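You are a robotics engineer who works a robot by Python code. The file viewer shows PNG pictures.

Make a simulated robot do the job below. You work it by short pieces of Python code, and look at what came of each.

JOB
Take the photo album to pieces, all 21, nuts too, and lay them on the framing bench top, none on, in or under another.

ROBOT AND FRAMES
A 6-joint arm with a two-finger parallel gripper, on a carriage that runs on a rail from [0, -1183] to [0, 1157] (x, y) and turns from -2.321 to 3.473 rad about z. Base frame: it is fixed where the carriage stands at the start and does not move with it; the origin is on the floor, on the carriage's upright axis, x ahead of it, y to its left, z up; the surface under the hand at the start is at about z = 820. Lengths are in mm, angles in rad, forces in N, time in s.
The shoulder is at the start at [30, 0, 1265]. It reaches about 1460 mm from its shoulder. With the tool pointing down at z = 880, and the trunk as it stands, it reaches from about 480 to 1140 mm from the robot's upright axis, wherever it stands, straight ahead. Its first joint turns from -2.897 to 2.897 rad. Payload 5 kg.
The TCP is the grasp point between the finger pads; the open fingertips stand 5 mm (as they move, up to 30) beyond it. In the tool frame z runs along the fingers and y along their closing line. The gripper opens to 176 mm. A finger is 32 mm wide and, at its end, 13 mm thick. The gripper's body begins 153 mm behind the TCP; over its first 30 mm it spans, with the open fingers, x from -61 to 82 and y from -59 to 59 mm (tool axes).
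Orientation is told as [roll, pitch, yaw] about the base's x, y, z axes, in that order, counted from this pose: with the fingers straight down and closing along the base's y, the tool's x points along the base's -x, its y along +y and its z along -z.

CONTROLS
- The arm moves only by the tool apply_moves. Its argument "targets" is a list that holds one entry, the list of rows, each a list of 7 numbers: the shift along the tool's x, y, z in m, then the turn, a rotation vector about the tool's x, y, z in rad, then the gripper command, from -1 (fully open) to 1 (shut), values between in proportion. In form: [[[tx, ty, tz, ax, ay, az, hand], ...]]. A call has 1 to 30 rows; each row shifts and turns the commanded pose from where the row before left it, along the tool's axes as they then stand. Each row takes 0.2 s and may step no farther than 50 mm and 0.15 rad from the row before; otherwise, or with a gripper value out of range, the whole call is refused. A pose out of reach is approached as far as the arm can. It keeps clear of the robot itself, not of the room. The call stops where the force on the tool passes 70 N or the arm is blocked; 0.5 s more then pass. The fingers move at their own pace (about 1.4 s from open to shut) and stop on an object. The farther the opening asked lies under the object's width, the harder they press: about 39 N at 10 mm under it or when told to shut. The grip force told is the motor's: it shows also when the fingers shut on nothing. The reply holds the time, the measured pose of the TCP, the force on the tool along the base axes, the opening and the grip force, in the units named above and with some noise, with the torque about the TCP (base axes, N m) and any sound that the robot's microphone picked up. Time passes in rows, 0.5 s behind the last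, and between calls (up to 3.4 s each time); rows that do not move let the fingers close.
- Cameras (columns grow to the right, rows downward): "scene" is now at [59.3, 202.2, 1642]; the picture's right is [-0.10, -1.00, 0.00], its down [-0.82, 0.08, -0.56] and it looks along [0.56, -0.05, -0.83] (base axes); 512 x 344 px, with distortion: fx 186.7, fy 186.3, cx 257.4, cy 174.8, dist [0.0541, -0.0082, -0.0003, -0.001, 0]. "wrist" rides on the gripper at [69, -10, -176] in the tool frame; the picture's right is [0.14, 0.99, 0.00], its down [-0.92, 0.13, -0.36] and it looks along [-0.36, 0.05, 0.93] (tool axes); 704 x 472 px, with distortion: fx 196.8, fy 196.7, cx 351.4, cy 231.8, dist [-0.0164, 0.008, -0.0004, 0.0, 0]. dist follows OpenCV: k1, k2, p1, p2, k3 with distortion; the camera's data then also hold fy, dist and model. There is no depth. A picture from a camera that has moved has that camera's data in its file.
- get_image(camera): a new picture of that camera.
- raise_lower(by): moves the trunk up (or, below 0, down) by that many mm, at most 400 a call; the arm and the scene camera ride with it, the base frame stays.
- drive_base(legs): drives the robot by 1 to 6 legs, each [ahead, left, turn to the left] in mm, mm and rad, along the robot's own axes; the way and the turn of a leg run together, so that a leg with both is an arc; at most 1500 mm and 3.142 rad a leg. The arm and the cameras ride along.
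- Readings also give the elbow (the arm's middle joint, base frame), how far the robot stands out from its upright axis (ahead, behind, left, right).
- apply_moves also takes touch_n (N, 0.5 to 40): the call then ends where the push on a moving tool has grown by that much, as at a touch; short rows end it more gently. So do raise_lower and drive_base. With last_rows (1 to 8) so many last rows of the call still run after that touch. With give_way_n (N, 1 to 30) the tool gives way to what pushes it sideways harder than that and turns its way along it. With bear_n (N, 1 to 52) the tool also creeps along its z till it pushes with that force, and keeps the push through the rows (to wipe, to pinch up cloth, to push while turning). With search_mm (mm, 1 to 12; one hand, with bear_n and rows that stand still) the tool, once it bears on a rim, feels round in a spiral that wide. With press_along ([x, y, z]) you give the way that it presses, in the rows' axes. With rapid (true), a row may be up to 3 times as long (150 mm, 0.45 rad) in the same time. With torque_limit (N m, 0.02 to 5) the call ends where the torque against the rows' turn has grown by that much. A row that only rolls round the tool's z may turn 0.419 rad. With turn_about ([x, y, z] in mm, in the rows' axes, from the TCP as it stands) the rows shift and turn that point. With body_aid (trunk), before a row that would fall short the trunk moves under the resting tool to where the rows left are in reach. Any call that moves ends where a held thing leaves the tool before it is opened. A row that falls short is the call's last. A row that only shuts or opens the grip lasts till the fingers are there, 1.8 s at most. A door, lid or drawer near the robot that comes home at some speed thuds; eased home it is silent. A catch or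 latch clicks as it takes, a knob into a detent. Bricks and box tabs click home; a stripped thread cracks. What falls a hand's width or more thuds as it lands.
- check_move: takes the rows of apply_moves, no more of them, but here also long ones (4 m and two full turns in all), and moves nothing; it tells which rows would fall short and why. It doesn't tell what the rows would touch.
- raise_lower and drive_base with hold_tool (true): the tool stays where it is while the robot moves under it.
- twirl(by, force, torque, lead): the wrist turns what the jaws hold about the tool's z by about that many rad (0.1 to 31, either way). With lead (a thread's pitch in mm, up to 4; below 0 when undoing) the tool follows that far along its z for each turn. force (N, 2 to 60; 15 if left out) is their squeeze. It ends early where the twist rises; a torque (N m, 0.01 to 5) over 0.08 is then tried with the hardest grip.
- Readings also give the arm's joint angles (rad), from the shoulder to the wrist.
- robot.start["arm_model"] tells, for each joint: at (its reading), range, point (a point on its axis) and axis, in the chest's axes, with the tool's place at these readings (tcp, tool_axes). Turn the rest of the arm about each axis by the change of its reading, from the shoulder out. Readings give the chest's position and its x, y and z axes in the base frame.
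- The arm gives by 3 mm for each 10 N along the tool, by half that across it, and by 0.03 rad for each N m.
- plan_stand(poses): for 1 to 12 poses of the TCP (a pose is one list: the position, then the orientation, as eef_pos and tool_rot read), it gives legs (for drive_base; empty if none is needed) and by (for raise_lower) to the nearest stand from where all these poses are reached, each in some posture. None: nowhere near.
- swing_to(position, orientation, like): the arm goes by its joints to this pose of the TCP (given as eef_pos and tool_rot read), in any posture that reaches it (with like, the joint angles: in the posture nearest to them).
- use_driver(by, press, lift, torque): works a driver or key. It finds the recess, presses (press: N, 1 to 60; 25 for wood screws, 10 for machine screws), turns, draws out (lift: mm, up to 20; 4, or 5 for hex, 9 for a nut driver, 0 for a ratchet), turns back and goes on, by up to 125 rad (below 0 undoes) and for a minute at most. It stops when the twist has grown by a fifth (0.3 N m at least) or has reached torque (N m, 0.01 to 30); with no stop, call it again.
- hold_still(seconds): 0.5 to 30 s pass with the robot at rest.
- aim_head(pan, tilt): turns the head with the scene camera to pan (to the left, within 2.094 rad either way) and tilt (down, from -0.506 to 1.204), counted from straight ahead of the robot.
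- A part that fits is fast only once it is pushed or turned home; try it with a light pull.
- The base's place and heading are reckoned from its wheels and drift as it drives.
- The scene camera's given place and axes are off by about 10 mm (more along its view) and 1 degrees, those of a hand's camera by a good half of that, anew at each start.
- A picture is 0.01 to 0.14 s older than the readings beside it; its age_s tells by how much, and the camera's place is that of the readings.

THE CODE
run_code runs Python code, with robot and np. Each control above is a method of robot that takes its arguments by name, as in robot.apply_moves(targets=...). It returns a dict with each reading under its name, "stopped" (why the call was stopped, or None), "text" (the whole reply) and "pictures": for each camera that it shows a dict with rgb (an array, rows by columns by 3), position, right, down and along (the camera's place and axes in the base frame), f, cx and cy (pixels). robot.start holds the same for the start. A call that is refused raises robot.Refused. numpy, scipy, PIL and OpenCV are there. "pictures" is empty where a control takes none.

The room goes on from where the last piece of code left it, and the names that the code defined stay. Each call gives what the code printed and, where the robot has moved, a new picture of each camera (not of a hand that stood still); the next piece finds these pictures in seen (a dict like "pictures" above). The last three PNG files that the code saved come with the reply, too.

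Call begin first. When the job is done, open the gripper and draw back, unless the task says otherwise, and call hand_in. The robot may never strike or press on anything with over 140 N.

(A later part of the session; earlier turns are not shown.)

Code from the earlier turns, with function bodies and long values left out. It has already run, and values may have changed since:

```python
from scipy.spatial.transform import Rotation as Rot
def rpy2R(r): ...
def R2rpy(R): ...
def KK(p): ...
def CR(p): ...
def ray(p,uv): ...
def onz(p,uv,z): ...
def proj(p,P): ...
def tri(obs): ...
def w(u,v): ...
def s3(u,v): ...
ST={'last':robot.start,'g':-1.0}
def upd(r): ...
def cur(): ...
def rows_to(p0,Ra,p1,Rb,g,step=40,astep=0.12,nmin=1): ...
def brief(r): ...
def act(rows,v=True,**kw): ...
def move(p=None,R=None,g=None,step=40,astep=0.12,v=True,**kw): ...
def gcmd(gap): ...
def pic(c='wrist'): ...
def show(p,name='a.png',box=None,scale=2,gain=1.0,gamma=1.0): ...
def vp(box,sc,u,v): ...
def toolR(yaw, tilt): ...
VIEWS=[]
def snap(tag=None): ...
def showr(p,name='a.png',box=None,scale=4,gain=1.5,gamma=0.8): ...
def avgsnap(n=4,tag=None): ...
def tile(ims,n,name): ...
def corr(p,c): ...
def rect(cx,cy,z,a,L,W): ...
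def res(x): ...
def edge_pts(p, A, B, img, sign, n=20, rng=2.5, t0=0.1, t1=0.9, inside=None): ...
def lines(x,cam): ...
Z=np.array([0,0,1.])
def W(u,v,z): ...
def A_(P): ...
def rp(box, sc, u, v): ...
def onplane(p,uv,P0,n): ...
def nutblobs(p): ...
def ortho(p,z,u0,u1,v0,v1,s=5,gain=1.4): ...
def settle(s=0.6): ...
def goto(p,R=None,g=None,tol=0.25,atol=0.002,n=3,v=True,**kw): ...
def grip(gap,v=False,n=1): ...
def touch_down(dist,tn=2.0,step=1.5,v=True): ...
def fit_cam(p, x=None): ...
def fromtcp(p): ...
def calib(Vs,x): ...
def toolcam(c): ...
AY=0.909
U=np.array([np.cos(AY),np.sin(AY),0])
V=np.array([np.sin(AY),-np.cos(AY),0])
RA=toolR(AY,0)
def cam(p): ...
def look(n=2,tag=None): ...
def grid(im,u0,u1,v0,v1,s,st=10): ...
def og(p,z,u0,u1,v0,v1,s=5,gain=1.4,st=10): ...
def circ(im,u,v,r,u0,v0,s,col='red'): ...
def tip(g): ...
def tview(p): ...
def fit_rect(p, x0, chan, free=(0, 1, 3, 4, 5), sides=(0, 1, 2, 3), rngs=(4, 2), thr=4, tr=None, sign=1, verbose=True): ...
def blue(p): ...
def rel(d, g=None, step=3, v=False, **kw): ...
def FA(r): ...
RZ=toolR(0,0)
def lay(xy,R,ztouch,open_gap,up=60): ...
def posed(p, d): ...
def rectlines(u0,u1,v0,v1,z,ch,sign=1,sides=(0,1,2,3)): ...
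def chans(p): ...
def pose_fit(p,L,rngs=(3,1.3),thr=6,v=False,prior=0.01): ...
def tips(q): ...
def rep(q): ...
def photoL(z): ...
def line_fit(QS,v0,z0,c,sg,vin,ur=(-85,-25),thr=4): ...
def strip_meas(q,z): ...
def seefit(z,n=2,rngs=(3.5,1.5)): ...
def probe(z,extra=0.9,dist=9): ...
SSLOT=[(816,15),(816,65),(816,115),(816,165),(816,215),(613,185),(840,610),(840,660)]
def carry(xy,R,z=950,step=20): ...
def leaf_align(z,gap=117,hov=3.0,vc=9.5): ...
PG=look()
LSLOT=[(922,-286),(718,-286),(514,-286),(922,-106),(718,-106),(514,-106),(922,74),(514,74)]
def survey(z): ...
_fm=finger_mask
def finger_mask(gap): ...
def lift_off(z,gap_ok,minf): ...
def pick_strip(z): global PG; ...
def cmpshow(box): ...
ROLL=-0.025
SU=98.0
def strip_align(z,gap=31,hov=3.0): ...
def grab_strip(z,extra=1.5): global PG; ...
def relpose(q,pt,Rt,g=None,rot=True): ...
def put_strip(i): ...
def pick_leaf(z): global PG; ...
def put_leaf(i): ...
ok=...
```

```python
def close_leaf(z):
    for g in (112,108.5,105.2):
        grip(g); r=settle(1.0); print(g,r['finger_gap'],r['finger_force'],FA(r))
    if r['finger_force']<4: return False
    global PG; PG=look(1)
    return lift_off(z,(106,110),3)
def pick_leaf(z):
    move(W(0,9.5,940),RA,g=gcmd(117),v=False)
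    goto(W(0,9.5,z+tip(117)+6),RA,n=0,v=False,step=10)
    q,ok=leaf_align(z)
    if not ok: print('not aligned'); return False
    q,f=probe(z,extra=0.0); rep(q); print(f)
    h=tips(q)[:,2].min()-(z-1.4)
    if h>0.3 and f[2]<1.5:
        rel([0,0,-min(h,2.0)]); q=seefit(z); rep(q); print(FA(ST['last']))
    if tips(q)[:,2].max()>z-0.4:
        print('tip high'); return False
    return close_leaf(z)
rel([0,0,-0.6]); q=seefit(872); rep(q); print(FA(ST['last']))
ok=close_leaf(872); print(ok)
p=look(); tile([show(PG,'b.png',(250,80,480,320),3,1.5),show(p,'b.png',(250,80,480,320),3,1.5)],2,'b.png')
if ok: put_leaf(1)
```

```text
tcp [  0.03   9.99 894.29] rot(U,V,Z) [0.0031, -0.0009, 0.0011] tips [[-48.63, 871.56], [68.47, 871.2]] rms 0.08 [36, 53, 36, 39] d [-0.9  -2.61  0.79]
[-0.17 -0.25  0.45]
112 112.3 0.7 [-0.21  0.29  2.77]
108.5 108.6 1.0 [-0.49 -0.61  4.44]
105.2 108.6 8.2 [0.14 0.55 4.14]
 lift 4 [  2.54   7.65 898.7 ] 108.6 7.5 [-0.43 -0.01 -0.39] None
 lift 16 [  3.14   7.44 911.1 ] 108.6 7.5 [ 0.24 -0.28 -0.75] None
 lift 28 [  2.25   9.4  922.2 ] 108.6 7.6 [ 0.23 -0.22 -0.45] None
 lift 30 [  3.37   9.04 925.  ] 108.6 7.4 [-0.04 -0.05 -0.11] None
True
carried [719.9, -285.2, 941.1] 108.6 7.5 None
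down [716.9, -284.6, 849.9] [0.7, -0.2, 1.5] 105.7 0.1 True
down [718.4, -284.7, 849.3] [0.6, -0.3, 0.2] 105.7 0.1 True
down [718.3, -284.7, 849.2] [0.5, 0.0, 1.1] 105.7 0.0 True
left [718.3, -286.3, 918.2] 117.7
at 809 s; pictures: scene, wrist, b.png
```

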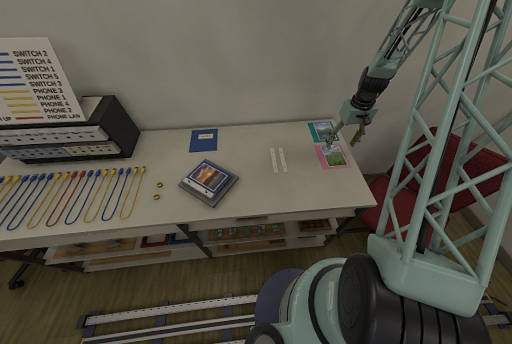

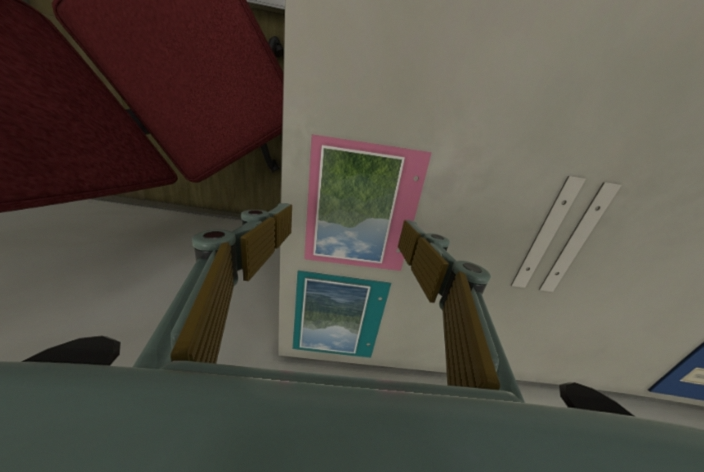

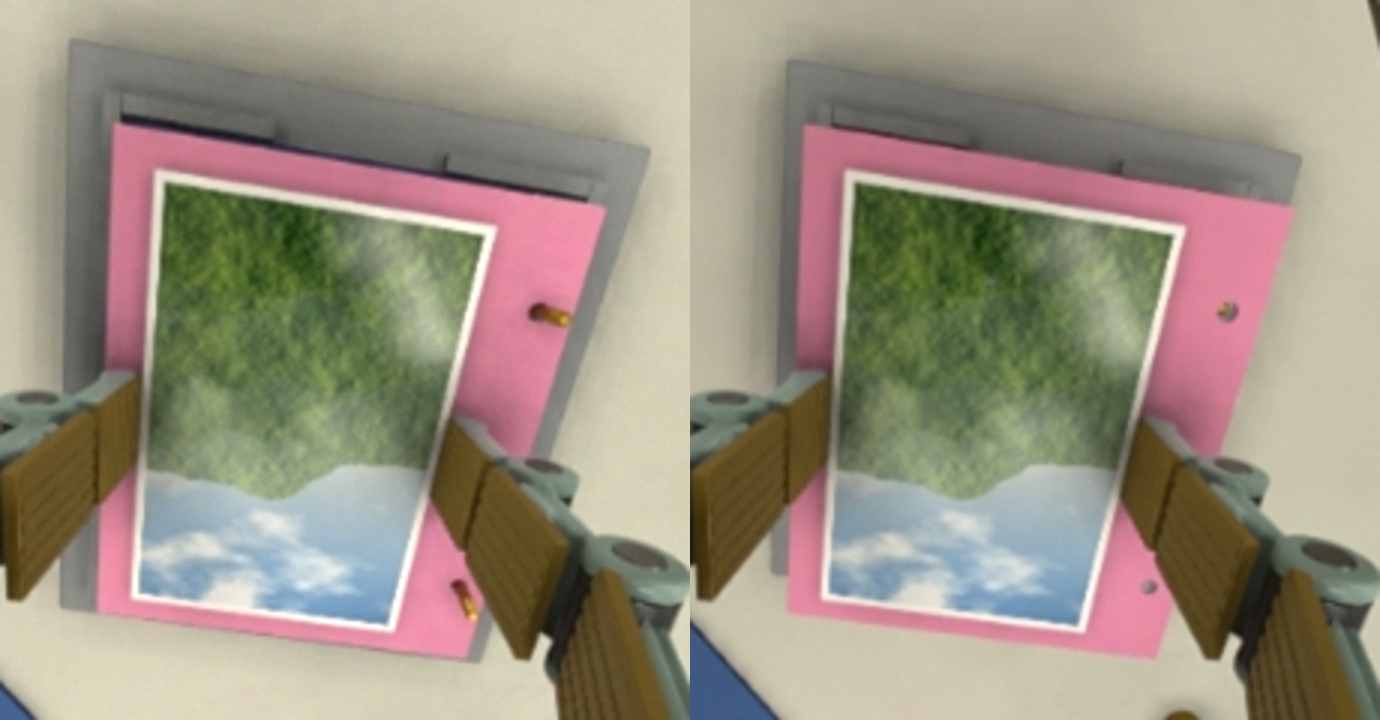

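```python
LOG=[]
def upd(r):
    if 'eef_pos' in r: ST['last']=r
    LOG.append({k:v for k,v in r.items() if k!='pictures'})
    extra=[k for k in r if k not in KNOWN]
    if extra: print('  !!',{k:r[k] for k in extra})
    if r.get('stopped') and 'changed by as much' not in r['stopped']: print('  !! stopped:',r['stopped'],r.get('eef_pos'))
    return r
KNOWN=set(robot.start.keys())|{'mean force',"joints allow a turn about the tool's z of",'taken'}
def inhand(p,guess=1.3):
    # pose of the hand against the photo it holds
    q=dict(p); g=p['gap']; q['tcp']=W(0,9.5,876+tip(g)-guess); q['R']=RA; q=cam(q)
    q=pose_fit(q,photoL(876),rngs=(3,1.3),prior=0.05); return q
for i,p in enumerate(VIEWS):
    if 104<p['gap']<110:
        q=inhand(p); print(i,p['tcp'],p['gap'],end=' '); rep(q)
p=look(2); print(onz(p,[(312,135),(432,152),(402,270),(305,259),(298,271),(391,282),(372,357),(293,349)],821.5))
```

```text
92 [606.8 416.7 899.4] 107.6 tcp [  0.29   9.18 899.14] rot(U,V,Z) [-0.0067, 0.0001, 0.0065] tips [[-44.45, 874.13], [63.14, 874.85]] rms 0.07 [36, 36, 36, 36] d [-0.08  0.43 -0.21]
93 [608.9 416.8 907.6] 107.6 tcp [  0.31   9.18 899.17] rot(U,V,Z) [-0.0066, -0.001, 0.0064] tips [[-44.46, 874.16], [63.14, 874.88]] rms 0.07 [36, 36, 36, 36] d [-0.07  0.44 -0.18]
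94 [ 923.5 -284.4  937.2] 107.6 tcp [  0.34   9.16 899.18] rot(U,V,Z) [-0.0072, -0.0016, 0.0062] tips [[-44.46, 874.14], [63.13, 874.92]] rms 0.07 [36, 36, 36, 36] d [-0.06  0.48 -0.17]
115 [609.2 417.9 896.6] 108.6 tcp [  0.65   9.27 899.47] rot(U,V,Z) [-0.0047, 0.0048, 0.0118] tips [[-44.91, 874.73], [63.68, 875.24]] rms 0.07 [36, 37, 36, 37] d [0.22 0.65 0.29]
116 [610.9 418.2 925. ] 108.6 tcp [  0.85   9.21 899.52] rot(U,V,Z) [-0.0062, -0.002, 0.0105] tips [[-44.93, 874.71], [63.66, 875.38]] rms 0.07 [36, 37, 36, 37] d [0.3  0.85 0.34]
[[ 629.52 -345.11  821.5 ]
 [ 626.26 -187.46  821.5 ]
 [ 807.42 -183.79  821.5 ]
 [ 810.06 -342.36  821.5 ]
 [ 834.08 -352.34  821.5 ]
 [ 832.94 -196.53  821.5 ]
 [1015.22 -194.65  821.5 ]
 [1015.46 -353.36  821.5 ]]
at 810 s; pictures: scene, wrist
```

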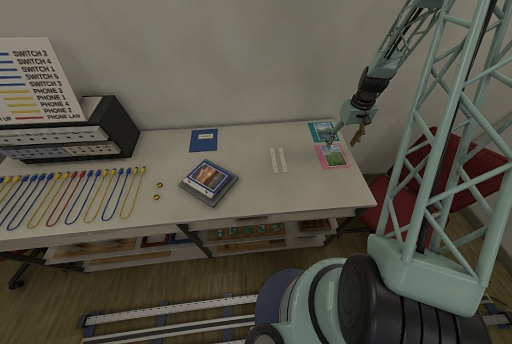

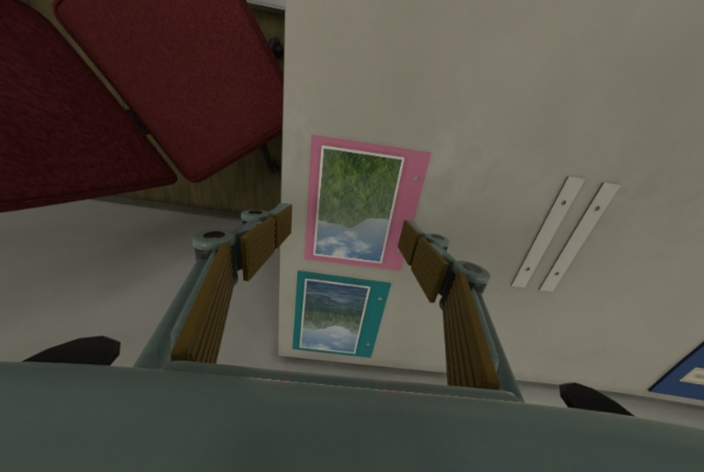

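```python
LSLOT[4]=(718,-100)
def lift_off(z,gap_ok,minf):
    need=899-(z-2.5)
    for d,st in ((4,1.0),(need-4,2.0)):
        r=rel([0,0,d],step=st,touch_n=4); s=r['stopped']
        print(' lift',A_(r['eef_pos']),r['finger_gap'],r['finger_force'],FA(r),s)
        if s or r['finger_force']<minf or not gap_ok[0]<r['finger_gap']<gap_ok[1]: return False
    return True
def smooth(way,R1,vmax=18,g=None):
    # one eased path through waypoints, turning to R1 on the way
    p0,Ra=cur(); P=np.array([p0]+[np.array(w,float) for w in way]); s=np.r_[0,np.cumsum(np.linalg.norm(np.diff(P,axis=0),axis=1))]
    rv=Rot.from_matrix(Ra.T@R1).as_rotvec(); n=int(max(np.ceil(s[-1]/vmax*1.3),np.ceil(np.linalg.norm(rv)/0.07),4))
    w=np.minimum(1,np.minimum(np.arange(1,n+1),np.arange(n,0,-1))/3.5); t=np.r_[0,np.cumsum(w)]/w.sum()
    rows=[]; pp=p0; Rp=Ra
    for ti in t[1:]:
        pn=np.array([np.interp(ti*s[-1],s,P[:,k]) for k in range(3)]); Rn=Ra@Rot.from_rotvec(rv*ti).as_matrix()
        rows.append([*map(float,Rp.T@(pn-pp)/1000),*map(float,Rot.from_matrix(Rp.T@Rn).as_rotvec()),ST['g']]); pp,Rp=pn,Rn
    r=act(rows,v=False); print('  at',r['eef_pos'],r['finger_gap'],r['finger_force'],r['stopped']); return r
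def setdown(ztouch,open_gap,up=60):
    for k in range(3):
        r=touch_down(20,tn=2.5,step=1.5,v=False); z=r['eef_pos'][2]
        print('down',r['eef_pos'],r['force'],r['finger_gap'],r['finger_force'],bool(r['stopped']))
        if z<ztouch+2.5: break
    grip(open_gap); r=settle(); rel([0,0,10],step=3); r=rel([0,0,up],step=25)
def put_strip(i):
    x,y=SSLOT[i]; z0=cur()[0][2]; zt=820+tip(24)
    r=smooth([[x,y,z0]],RZ)
    if r['finger_force']<2.5 or r['stopped']: return False
    r=smooth([[x,y,zt+12]],RZ,vmax=15)
    if r['finger_force']<2.5 or r['stopped']: return False
    setdown(zt,33); return True
def pick_strip(z):
    move(W(SU,-67.7,940),RA,g=gcmd(31),v=False)
    goto(W(SU,-68.7,z+tip(31)+6),Rot.from_rotvec(U*ROLL).as_matrix()@RA,n=0,v=False,step=10)
    return grab_strip(z)
ok=pick_strip(868); print(ok); cmpshow((190,0,450,260))
if ok: print(put_strip(2))
```

```text
strip [0.0009, -67.7382] 24.75 err [ 1.16 -0.57  3.68] [0.0066, -0.0011, 0.0004] rms 0.08 [16, 52, 33, 53] dz 0.0
strip [0.0009, -67.7379] 24.73 err [-0.21  0.13 -0.1 ] [0.0065, -0.0008, 0.0004] rms 0.08 [15, 51, 28, 53] dz 0.5
  !! {'stopped in row 10': "the force on the tool changed by as much as was asked; the commanded pose now lies on the row's line, as far along as the tool got"}
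tcp [ 97.91 -68.41 895.39] rot(U,V,Z) [-0.0246, -0.0063, 0.0023] tips [[-82.88, 865.5], [-52.49, 866.25]] rms 0.08 [9, 51, 27, 53] d [0.4  0.38 0.19]
[ 0.73 -0.1   2.23]
28 27.7 0.1 [-0.06 -0.24  2.39]
24.9 24.3 0.0 [-0.77  0.25  2.21]
21.6 24.1 8.2 [-0.07 -0.02  0.46]
 lift [ 95.63 -69.42 899.3 ] 24.1 7.8 [ 0.45 -0.73  0.5 ] None
 lift [ 97.24 -68.65 929.4 ] 24.1 7.9 [-0.12  0.98 -0.4 ] None
True
  at [813.8, 114.4, 927.9] 24.1 8.3 None
  at [814.8, 115.3, 860.6] 24.1 7.8 None
  !! {'stopped in row 11': "the force on the tool changed by as much as was asked; the commanded pose now lies on the row's line, as far along as the tool got"}
down [815.4, 114.6, 849.3] [-0.6, 0.6, 0.4] 24.1 7.7 True
True
at 849 s; pictures: scene, wrist, a.png
```

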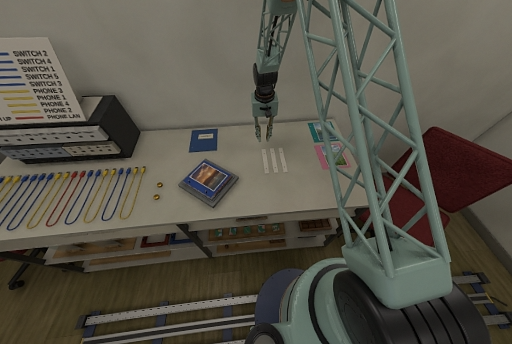

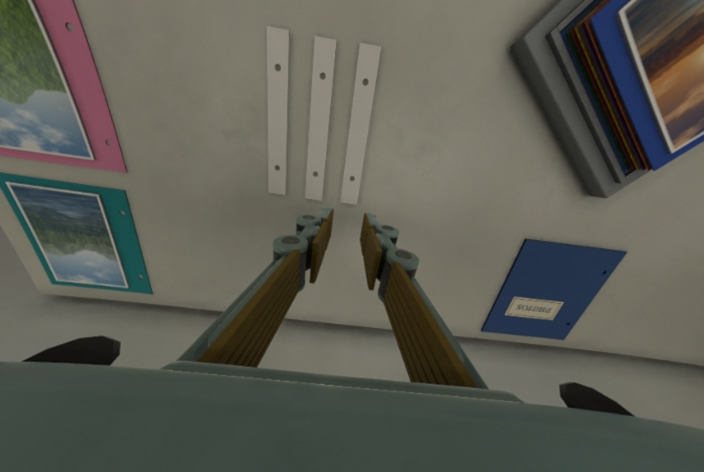

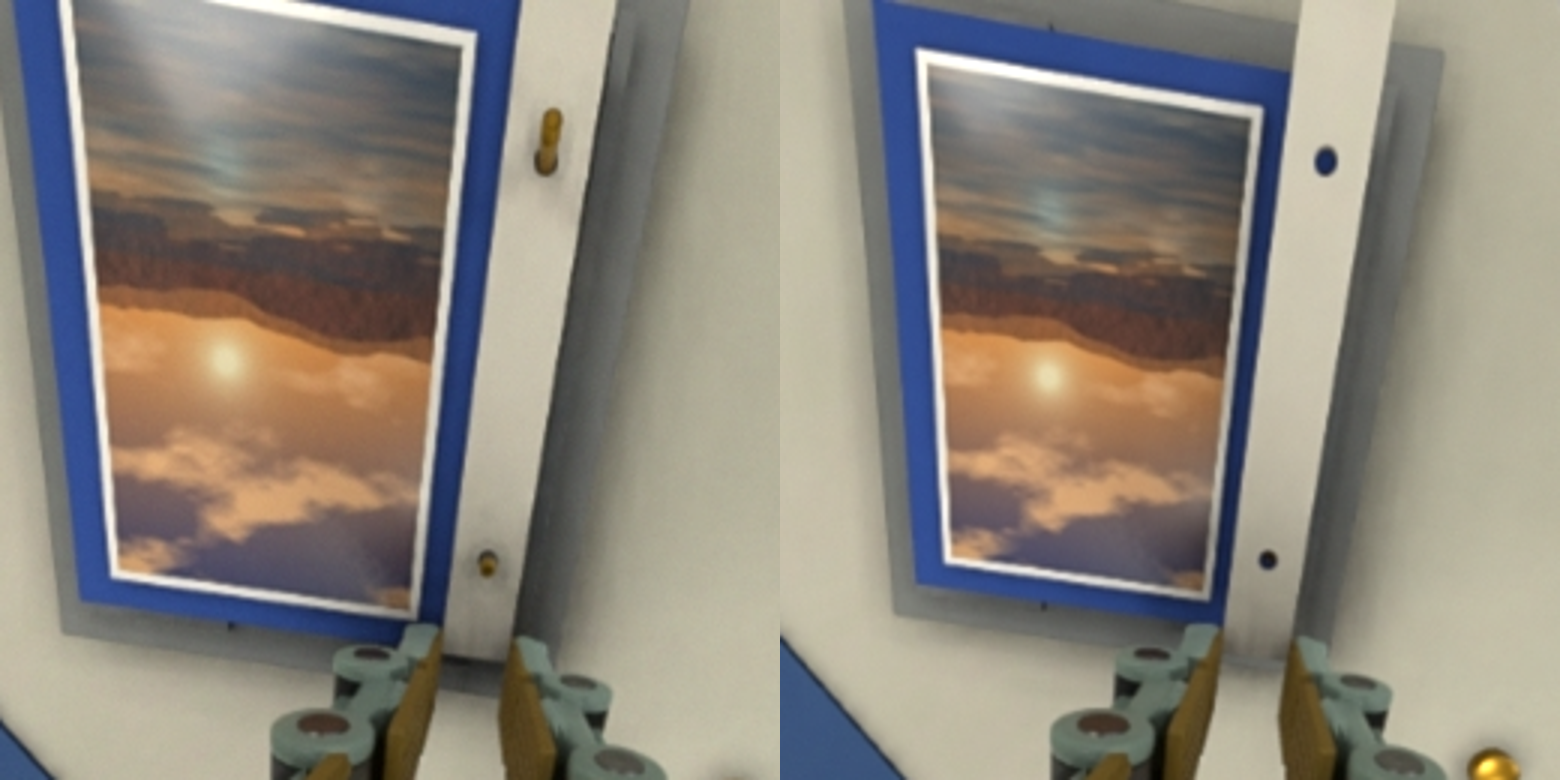

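```python
def upd(r):
    if 'eef_pos' in r: ST['last']=r
    LOG.append({k:v for k,v in r.items() if k!='pictures'})
    extra=[k for k in r if k not in KNOWN and not k.startswith('stopped')]
    if extra: print('  !!',{k:r[k] for k in extra})
    if r.get('stopped') and 'changed by as much' not in r['stopped']: print('  !! stopped:',r['stopped'],r.get('eef_pos'))
    return r
z=868
move(W(0,-0.8,935),RA,g=gcmd(148),v=False)
goto(W(0,-0.8,z+tip(148)+6),RA,n=0,v=False,step=10)
q,ok=leaf_align(z,gap=148,hov=2,vc=-0.8); print(ok)
x=fit_rect(q,[0,-0.8,z-2.3,0,181,157.5],chans(q)['sat'],tr={1:[(.06,.3)],3:[(.7,.94)]},rngs=(2,1.3))
q,f=probe(z,extra=0.8); rep(q); print(f,q['gap'])
og(q,z-2.3,-110,110,-100,100,5).save('a.png')
rel([0,0,3])
```

```text
leaf err [-0.18  0.46  1.13] [0.0064, 0.0028, -0.0045] rms 0.08 [36, 53, 36, 53] d [-0.48 -1.93 -1.35]
leaf err [-0.2   0.45  1.1 ] [0.0066, 0.003, -0.0045] rms 0.07 [36, 53, 36, 53] d [-0.5  -1.95 -1.37]
leaf err [-0.14  0.36  0.12] [0.0013, -0.0048, -0.0044] rms 0.07 [36, 53, 36, 53] d [ 0.17 -1.04 -2.05]
True
rect [-0.622, -0.801, 865.7, 0.002, 182.935, 158.05] rms 0.28 [(0, 21), (1, 5), (2, 21), (3, 5)]
tcp [ -0.39  -0.31 881.21] rot(U,V,Z) [-0.0047, -0.0049, -0.0021] tips [[-73.99, 865.58], [73.51, 866.27]] rms 0.08 [36, 53, 36, 53] d [ 0.22 -1.52 -0.89]
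[ 0.72 -1.01  2.25] 147.5
at 860 s; pictures: scene, wrist, a.png
```

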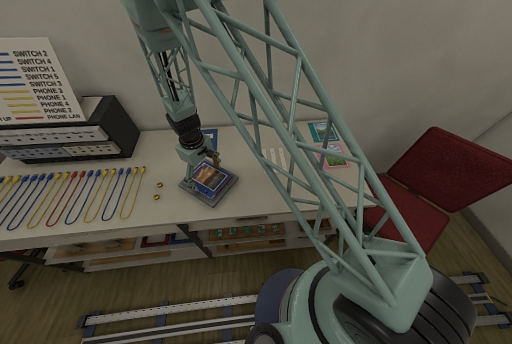

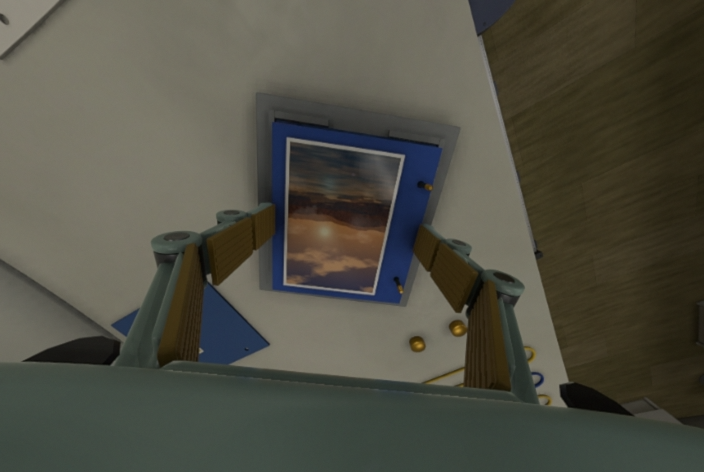

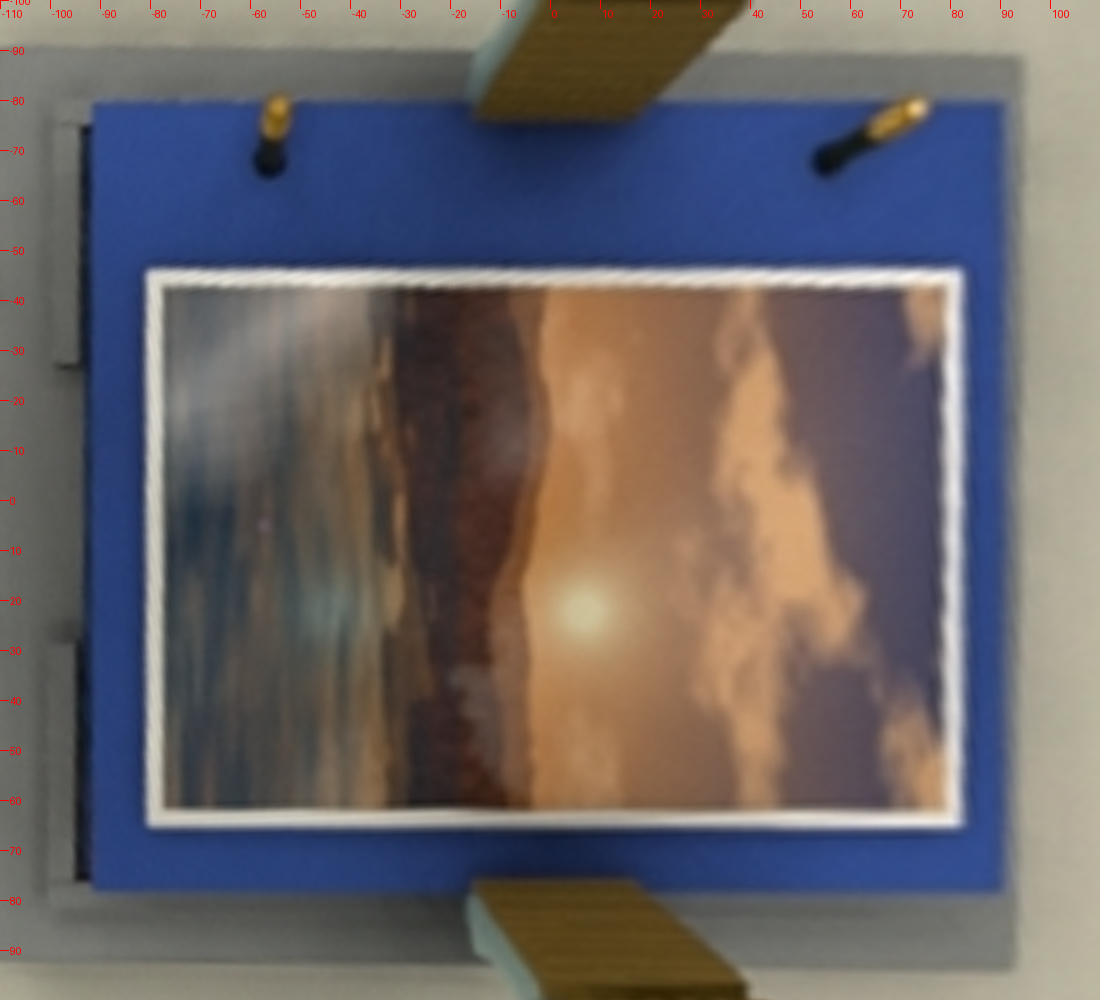

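```python
def edge_down(z,dz=7.9):
    for i in range(4):
        q=seefit(z); e=A_(q['tcp'])-np.array([0,-0.8,z+dz]); er=Rot.from_matrix(q['R']@RA.T).as_rotvec()@np.c_[U,V,Z]
        print('edge err',e,er.round(4).tolist(),'rms %.2f'%q['rms'],FA(ST['last']))
        if q['rms']>0.3: return q,False
        if abs(e[2])<0.4 and abs(e[1])<0.7 and abs(er[0])<0.005: return q,True
        if i==0 and e[2]>2:
            r=rel([0,0,-e[2]],step=1.0,touch_n=3)
            if r['stopped']: print('touched'); return q,False
        else: relpose(q,W(0,-0.8,z+dz),RA)
    return q,abs(e[2])<0.6 and abs(er[0])<0.007
grip(165)
q,ok=leaf_align(z,gap=165,hov=2,vc=-0.8); print(ok)
q,ok=edge_down(z); print(ok)
if ok:
    for g in (159,155.7,152.4):
        grip(g); r=settle(); print(g,r['finger_gap'],r['finger_force'],FA(r))
        if r['finger_force']>6: break
    PG=seefit(z); rep(PG)
    r=rel([0,0,8],step=1,touch_n=4); r=settle(4); print(r['finger_gap'],r['finger_force'],FA(r),r['stopped'])
    p=look(); rep(pose_fit(dict(p,tcp=PG['tcp']),photoL(z)))
    tile([show(PG,'b.png',(250,80,480,320),4,1.5),show(p,'b.png',(250,80,480,320),4,1.5)],2,'b.png')
```

```text
leaf err [-1.09 -0.45  4.06] [0.0001, -0.0062, -0.0034] rms 0.07 [36, 53, 36, 53] d [-1.05 -0.49 -1.14]
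True
edge err [-1.11 -0.46  7.37] [-0.0001, -0.0059, -0.0034] rms 0.08 [ 0.09  0.11 -0.09]
edge err [-0.95 -0.19 -0.64] [-0.0004, -0.0044, -0.0033] rms 0.08 [ 0.36  0.16 -0.01]
edge err [0.49 0.17 0.44] [0.0003, -0.0055, -0.003] rms 0.10 [-0.33 -0.3   0.17]
edge err [-0.03  0.38 -0.88] [0.0046, 0.0023, 0.0055] rms 0.10 [-0.16 -0.13  0.11]
False
at 868 s; pictures: scene, wrist
```

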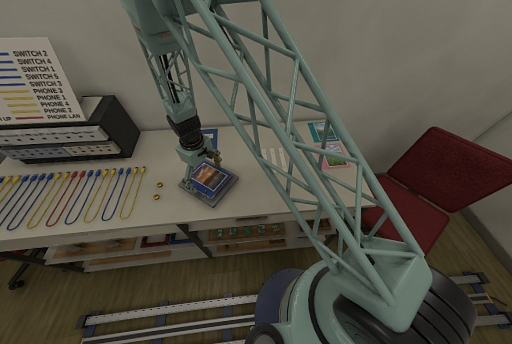

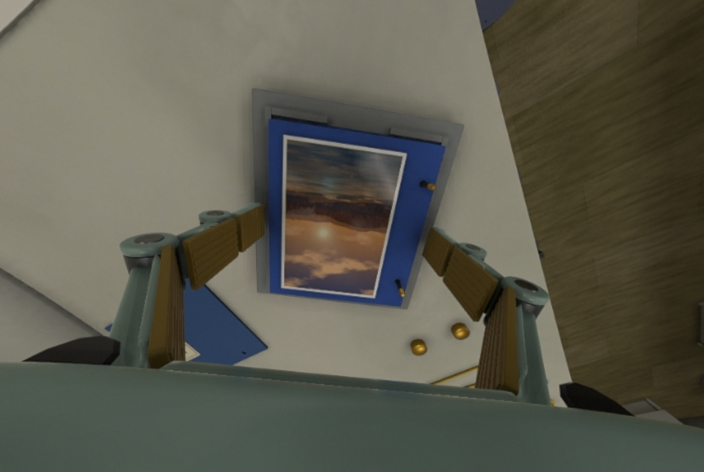

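```python
def edge_down(z,dz=7.9):
    for i in range(8):
        q=seefit(z); e=A_(q['tcp'])-np.array([0,-0.8,z+dz]); er=Rot.from_matrix(q['R']@RA.T).as_rotvec()@np.c_[U,V,Z]
        print('edge err',e,er.round(4).tolist(),'rms %.2f'%q['rms'],FA(ST['last']))
        if q['rms']>0.3: return q,False
        ez=e[2]+np.array([1,-1])*er[0]*78
        if ez.min()>-0.6 and ez.max()<0.95 and abs(e[1])<0.8 and abs(er[2])<0.008: return q,True
        if i==0 and e[2]>2:
            r=rel([0,0,-e[2]+0.3],step=1.0,touch_n=3)
            if r['stopped']: print('touched'); return q,False
        else: relpose(q,W(0,-0.8,z+dz+0.2),RA)
    return q,False
q,ok=edge_down(z); print(ok)
if ok:
    for g in (159,155.7,152.4):
        grip(g); r=settle(); print(g,r['finger_gap'],r['finger_force'],FA(r))
        if r['finger_force']>6: break
    PG=seefit(z); rep(PG)
    r=rel([0,0,8],step=1,touch_n=4); r=settle(4); print(r['finger_gap'],r['finger_force'],FA(r),r['stopped'])
    p=look(); rep(pose_fit(cam(dict(p,tcp=PG['tcp'])),photoL(z)))
    tile([show(PG,'b.png',(250,80,480,320),4,1.5),show(p,'b.png',(250,80,480,320),4,1.5)],2,'b.png')
```

```text
edge err [-0.09 -0.74  0.3 ] [-0.0005, -0.0041, -0.0037] rms 0.08 [-0.56  0.51  0.13]
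True
159 159.0 0.1 [-0.41  0.23 -0.26]
155.7 155.9 0.1 [0.08 0.15 0.43]
152.4 152.3 1.5 [-0.06  0.67  4.18]
tcp [ -0.2    1.21 877.42] rot(U,V,Z) [0.0184, -0.0005, 0.0001] tips [[-75.18, 865.07], [77.09, 862.26]] rms 0.08 [36, 53, 36, 53] d [ 2.73 -3.2  -1.48]
152.1 0.0 [ 0.01 -0.1  -0.15] None
tcp [  0.07   1.01 884.44] rot(U,V,Z) [-0.0028, -0.0001, 0.0012] tips [[-75.0, 870.42], [77.1, 870.84]] rms 0.09 [36, 53, 36, 53] d [0.01 0.33 7.03]
at 880 s; pictures: scene, wrist, b.png
```

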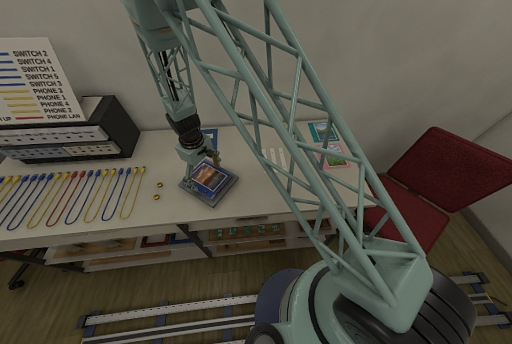

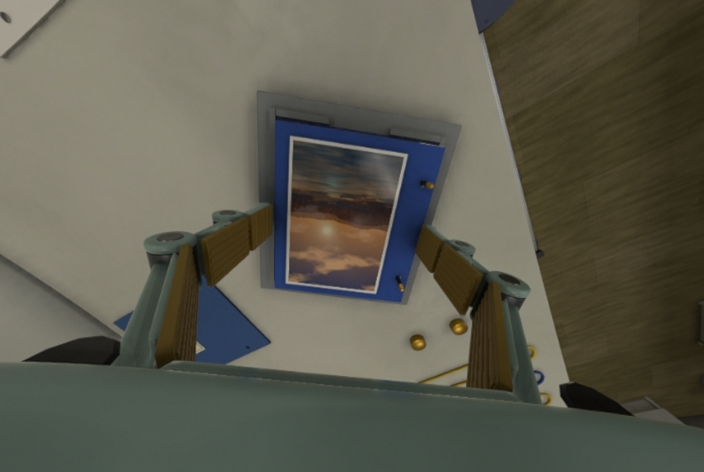

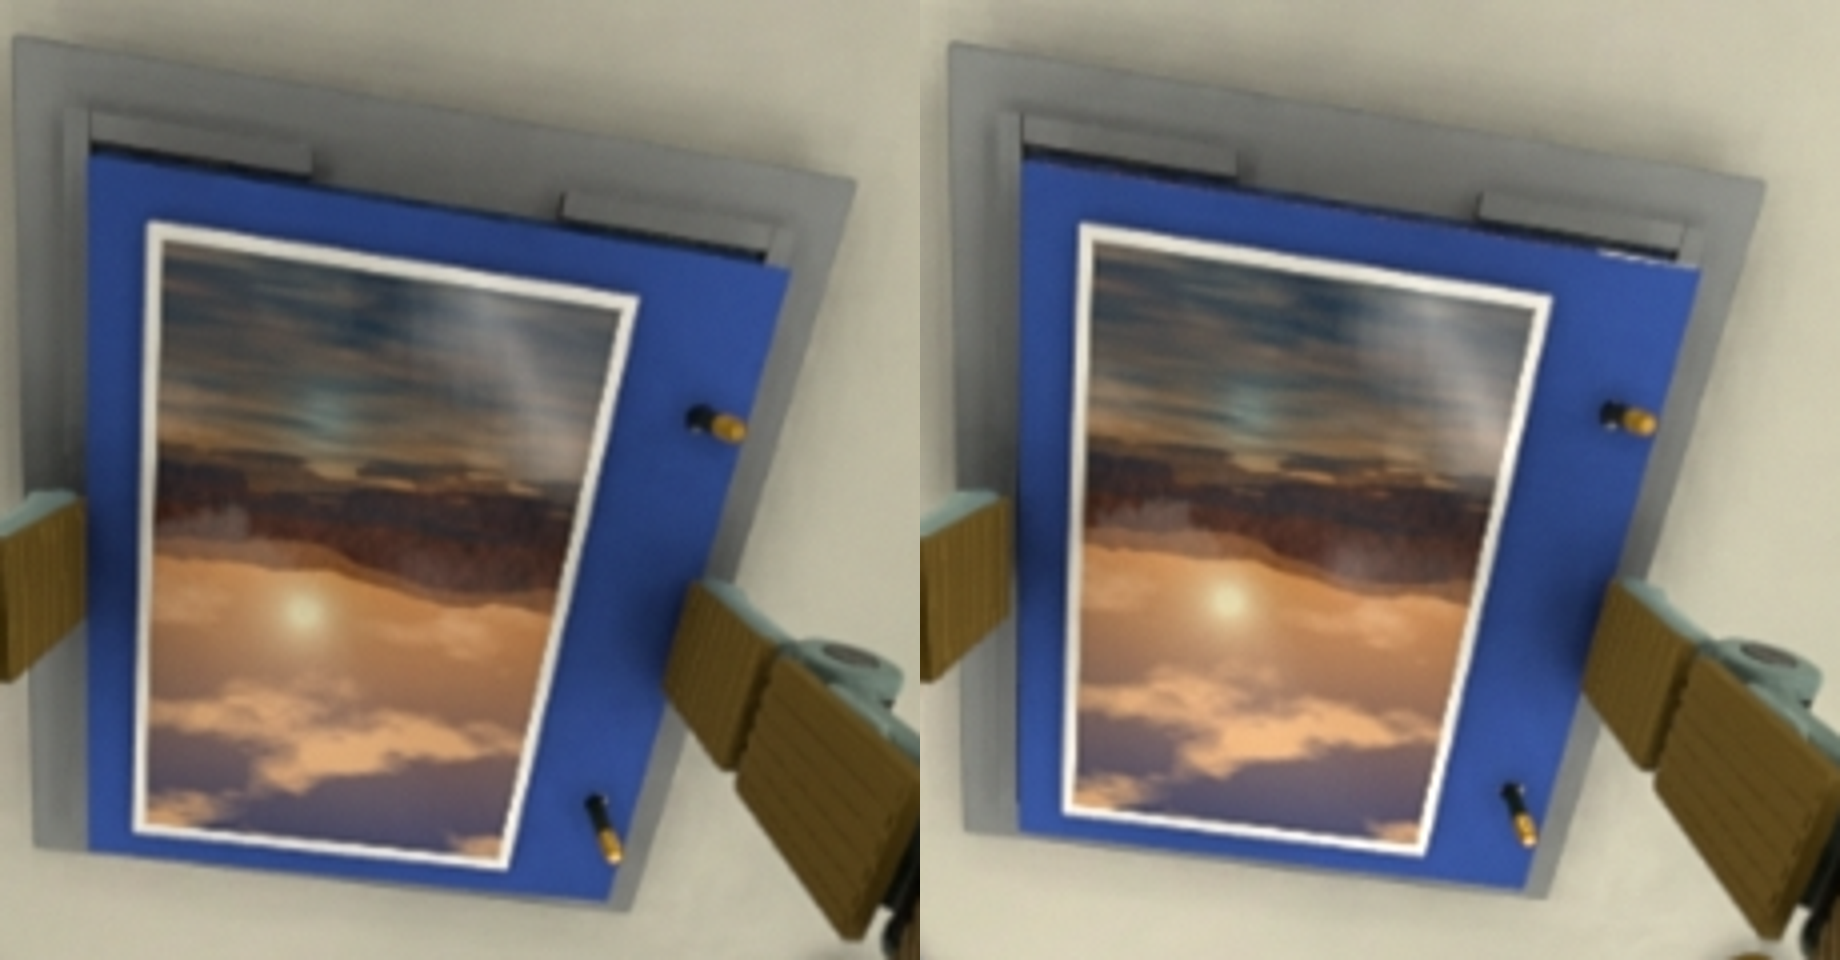

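```python
def close_leaf(z):
    for g in (112.9,109.6,106.2):
        grip(g); r=settle(0.5); print(g,r['finger_gap'],r['finger_force'],FA(r))
    if r['finger_force']<3: return False
    global PG; PG=cam(avgsnap(1))
    return lift_off(z,(106.8,110),2.5)
def pick_leaf(z,first=True):
    if first: move(W(0,9.5,940),RA,g=gcmd(117),v=False)
    goto(W(0,9.5,z+tip(117)+6),RA,n=0,v=False,step=10)
    q,ok=leaf_align(z)
    if not ok: print('not aligned'); return False
    q,f=probe(z,extra=0.5); rep(q); print(f)
    h=tips(q)[:,2].min()-(z-1.4)
    if h>0.3 and f[2]<1.5:
        rel([0,0,-min(h+0.3,2.0)]); q=seefit(z); rep(q); print(FA(ST['last']))
    if tips(q)[:,2].max()>z-0.3:
        print('tip high'); return False
    return close_leaf(z)
def put_leaf(i):
    x,y=LSLOT[i]; z0=cur()[0][2]; zt=821.5+tip(107.6)
    PH=avgsnap(1,'held')
    wp=np.array([x if x>600 else 560,max(y,120) if x>600 else 110]) 
    way=[[*wp,z0],[wp[0],wp[1]-25,zt+16],[x,y,zt+16]] if y<60 else [[x,y+20,z0],[x,y,zt+16]]
    r=smooth(way,RZ,vmax=30)
    if r['finger_force']<2 or r['stopped']: return False
    setdown(zt,118); return True
rel([0,0,8]); grip(117)
ok=pick_leaf(868,False); print(ok)
if ok: print(put_leaf(2))
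for p in VIEWS[-3:]:
    if 104<p['gap']<110: rep(inhand(p))
```

```text
leaf err [-1.2   4.45  3.  ] [-0.004, 0.0005, 0.0009] rms 0.08 [36, 53, 36, 37] d [ 0.17 -2.72 -2.07]
leaf err [-0.12 -0.41 -0.58] [-0.004, 0.0, 0.001] rms 0.08 [36, 53, 36, 51] d [ 1.5  -2.48  0.04]
tcp [  0.19   7.88 889.38] rot(U,V,Z) [-0.0037, 0.0007, 0.001] tips [[-50.54, 866.23], [66.46, 866.67]] rms 0.09 [36, 40, 36, 53] d [ 0.93 -3.29 -0.02]
[-0.01 -0.13  1.06]
112.9 113.2 0.5 [-0.34  0.33  2.83]
109.6 110.6 1.7 [-0.22  2.08  3.87]
106.2 108.0 4.8 [-0.29  3.4   4.51]
 lift [  1.86   7.43 893.9 ] 106.4 2.3 [-1.21  2.84  2.1 ] stopped in row 4: the force on the tool changed by as much as was asked; the commanded pose now lies on the row's line, as far along as the tool got
False
tcp [  0.16   9.15 899.03] rot(U,V,Z) [-0.0062, -0.0034, 0.0021] tips [[-44.7, 874.11], [63.3, 874.78]] rms 0.07 [36, 36, 36, 37] d [-0.18  0.34 -0.25]
at 894 s; pictures: scene, wrist
```

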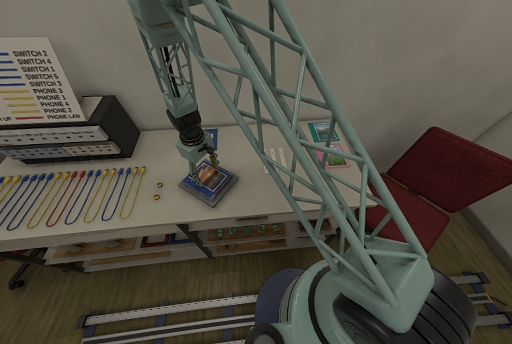

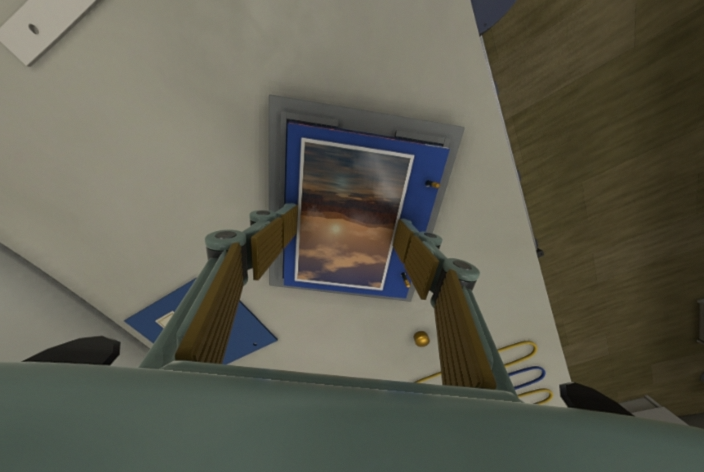

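```python
def unload_side(lim=1.3):
    for i in range(3):
        r=settle(0.8); f=FA(r)
        if np.hypot(f[0],f[1])<lim: break
        d=np.array([f[0],f[1]]); d=d/np.linalg.norm(d)*(0.7+0.15*np.linalg.norm(d)); print('  side',f,'shift',d)
        rel(U*d[0]+V*d[1])
    return r
def close_leaf(z):
    for g in (112.9,109.6,106.2):
        grip(g); r=unload_side(); print(g,r['finger_gap'],r['finger_force'],FA(r))
    if r['finger_force']<3 or r['finger_gap']<107: return False
    global PG; PG=cam(avgsnap(1))
    return lift_off(z,(106.9,110),2.5)
def lift_off(z,gap_ok,minf):
    need=899-(z-2.5)
    for d,st,tn in ((3,1.0,None),(need-3,2.0,4)):
        r=rel([0,0,d],step=st,**({'touch_n':tn} if tn else {})); s=r['stopped']
        print(' lift',A_(r['eef_pos']),r['finger_gap'],r['finger_force'],FA(r),s)
        if s or r['finger_force']<minf or not gap_ok[0]<r['finger_gap']<gap_ok[1] or np.linalg.norm(r['force'])>3.2: return False
    return True
def pick_leaf(z,first=True,dv=0):
    if first: move(W(0,9.5,940),RA,g=gcmd(117),v=False)
    goto(W(0,9.5,z+tip(117)+6),RA,n=0,v=False,step=10)
    q,ok=leaf_align(z,hov=1.5,vc=9.3+dv)
    if not ok: print('not aligned'); return False
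    q,f=probe(z,extra=0.5); rep(q); print(f)
    h=tips(q)[:,2].min()-(z-1.4); ev=A_(q['tcp'])[1]-9.3-dv
    d=np.zeros(3)
    if h>0.3 and f[2]<1.5: d-=Z*min(h+0.3,2.0)
    if abs(ev)>0.8 and h<1.2: d-=V*ev*0.8
    if d.any(): rel(d); q=seefit(z); rep(q); print(FA(ST['last']))
    if tips(q)[:,2].max()>z-0.3:
        print('tip high'); return False
    return close_leaf(z)
grip(117); rel([0,0,8])
ok=pick_leaf(868,False,dv=0.6); print(ok)
if ok: print(put_leaf(2))
for p in VIEWS[-3:]:
    if 104<p['gap']<110: rep(inhand(p))
```

```text
leaf err [-0.69  2.09  4.19] [-0.0056, -0.0049, 0.0092] rms 0.09 [36, 53, 36, 38] d [ 2.44 -2.72 -1.08]
leaf err [-0.48  0.71  0.07] [-0.0017, 0.0032, 0.0002] rms 0.08 [36, 53, 36, 38] d [ 1.78 -3.8  -0.9 ]
leaf err [-0.4   0.15 -0.27] [-0.0004, 0.0026, 0.0005] rms 0.09 [36, 53, 36, 39] d [ 1.78 -3.89 -0.94]
tcp [ -0.03  10.4  889.3 ] rot(U,V,Z) [-0.0038, 0.0025, 0.0008] tips [[-47.86, 866.1], [68.84, 866.54]] rms 0.09 [36, 53, 36, 39] d [ 0.68 -2.82  0.1 ]
[ 0.   -0.73  2.39]
  side [-0.24  1.82  4.54] shift [-0.13  0.97]
112.9 112.8 0.3 [-0.03  0.42  3.19]
109.6 110.0 0.4 [-0.21 -0.71  4.98]
  side [-0.39 -1.6   6.78] shift [-0.22 -0.92]
106.2 108.3 6.4 [-0.08 -1.17  6.88]
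 lift [  0.09   8.42 891.6 ] 108.3 6.2 [ 0.48 -1.01  0.8 ] None
 lift [  0.81   7.23 923.9 ] 108.3 5.8 [ 0.09 -0.7  -0.8 ] None
True
  at [516.3, -286.9, 859.9] 108.3 6.0 None
down [515.5, -285.5, 846.4] [-0.2, -0.2, -0.3] 108.3 6.8 True
True
tcp [  0.21   9.2  899.  ] rot(U,V,Z) [-0.0062, -0.0012, -0.0001] tips [[-44.8, 874.13], [63.5, 874.8]] rms 0.07 [36, 37, 36, 37] d [-0.11  0.35 -0.23]
tcp [  0.2    9.21 899.02] rot(U,V,Z) [-0.0058, -0.0013, -0.0001] tips [[-44.8, 874.18], [63.5, 874.81]] rms 0.08 [36, 37, 36, 37] d [-0.1   0.34 -0.21]
at 928 s; pictures: scene, wrist
```

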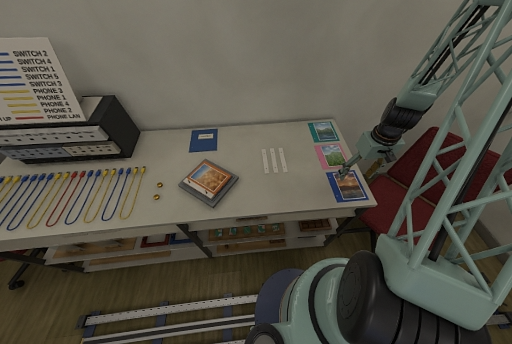

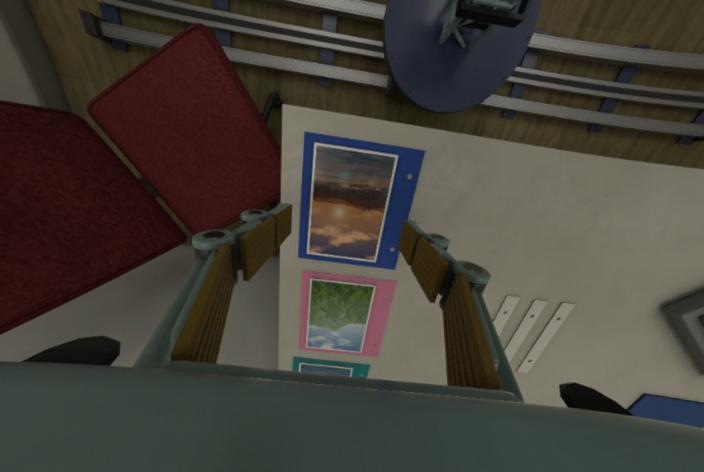

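```python
def close_leaf(z):
    for g in (112.9,109.6,106.2):
        grip(g); r=settle(0.5) if g>107 else unload_side(2.0); print(g,r['finger_gap'],r['finger_force'],FA(r))
    if r['finger_force']<3 or r['finger_gap']<107: return False
    global PG; PG=cam(avgsnap(1))
    return lift_off(z,(106.9,110),2.5)
def do_strip(i,z):
    ok=pick_strip(z); print('strip picked',ok)
    if not ok: return False
    p=avgsnap(1); tile([show(PG,'a.png',(190,0,450,260),2,1.5),show(p,'a.png',(190,0,450,260),2,1.5)],2,'a.png')
    ok=put_strip(i); print('strip laid',ok); show(look(1),'b.png',None,1,1.2); return ok
def do_leaf(i,z):
    ok=pick_leaf(z); print('leaf picked',ok)
    if not ok: return False
    ok=put_leaf(i); print('leaf laid',ok)
    for p in VIEWS[-2:]:
        if 104<p['gap']<110: rep(inhand(p))
    return ok
do_strip(3,864) and do_leaf(3,864)
```

```text
strip [0.0006, -67.5468] 24.66 err [ 1.24 -0.95  4.74] [0.0005, -0.0055, 0.0041] rms 0.08 [19, 52, 34, 53] dz -0.2
strip [0.0006, -67.529] 24.66 err [-0.55  0.08 -0.38] [0.0009, -0.0057, 0.0043] rms 0.08 [17, 52, 28, 53] dz -0.1
strip [0.001, -67.5385] 24.67 err [-0.45  0.06 -0.47] [0.001, -0.0067, -0.0043] rms 0.08 [18, 52, 26, 53] dz -0.2
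tcp [ 97.3  -68.23 891.63] rot(U,V,Z) [-0.0252, -0.0054, -0.0049] tips [[-82.98, 861.7], [-51.99, 862.48]] rms 0.08 [12, 51, 26, 53] d [0.77 1.49 0.13]
[-0.05  0.32  2.32]
28 27.6 0.0 [0.41 0.36 2.83]
24.9 24.7 0.1 [-0.01 -0.08  1.87]
21.6 24.1 7.2 [0.36 0.38 2.9 ]
 lift [ 95.42 -69.52 893.3 ] 24.1 7.4 [-0.25  0.32  0.2 ] None
 lift [ 94.92 -68.87 928.3 ] 24.1 7.4 [0.47 0.77 0.1 ] None
strip picked True
  at [816.7, 166.4, 927.0] 24.1 7.4 None
  at [815.0, 165.3, 860.5] 24.1 7.2 None
down [815.7, 165.3, 849.2] [-0.4, 0.0, -0.2] 24.1 7.3 True
strip laid True
leaf err [-1.36 -1.46  5.14] [0.0048, -0.009, -0.0026] rms 0.08 [36, 50, 36, 53] d [ 0.75 -1.39 -1.34]
leaf err [ 0.06 -1.03  0.17] [0.0037, 0.0038, -0.0027] rms 0.08 [36, 43, 36, 53] d [ 1.06 -1.24 -1.51]
leaf err [ 0.08 -1.09  0.18] [0.0022, 0.0038, -0.0027] rms 0.08 [36, 43, 36, 53] d [ 0.93 -1.18 -1.5 ]
leaf err [-0.22  0.32 -0.82] [-0.0004, -0.0037, -0.0026] rms 0.09 [36, 53, 36, 43] d [ 0.95 -0.99 -0.1 ]
tcp [ -0.17   9.63 885.6 ] rot(U,V,Z) [-0.0044, -0.0032, -0.0023] tips [[-48.67, 862.38], [68.13, 862.89]] rms 0.09 [36, 52, 36, 39] d [-0.51 -1.25 -0.3 ]
[-0.   -0.66  2.05]
112.9 113.3 0.8 [-0.22  0.71  4.23]
109.6 108.5 3.1 [-0.29 -0.86  6.68]
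106.2 108.1 8.3 [ 0.01 -1.31  6.37]
 lift [  0.58   7.41 888.5 ] 108.1 8.9 [ 0.79 -0.61 -0.1 ] None
 lift [  0.59   8.41 921.9 ] 108.1 7.8 [-0.55  0.43 -1.  ] None
leaf picked True
  at [921.5, -106.6, 859.1] 108.1 8.2 None
down [922.4, -104.5, 846.4] [0.0, 0.8, 0.0] 108.1 8.3 True
leaf laid True
tcp [ -0.62   9.27 899.37] rot(U,V,Z) [-0.0053, -0.0033, 0.0004] tips [[-44.64, 874.52], [63.45, 875.09]] rms 0.07 [36, 37, 36, 37] d [-0.56 -0.35  0.1 ]
tcp [ -0.62   9.27 899.39] rot(U,V,Z) [-0.0053, -0.0032, 0.0005] tips [[-44.65, 874.54], [63.45, 875.11]] rms 0.07 [36, 37, 36, 37] d [-0.56 -0.34  0.13]
at 1000 s; pictures: scene, wrist, a.png, b.png
```

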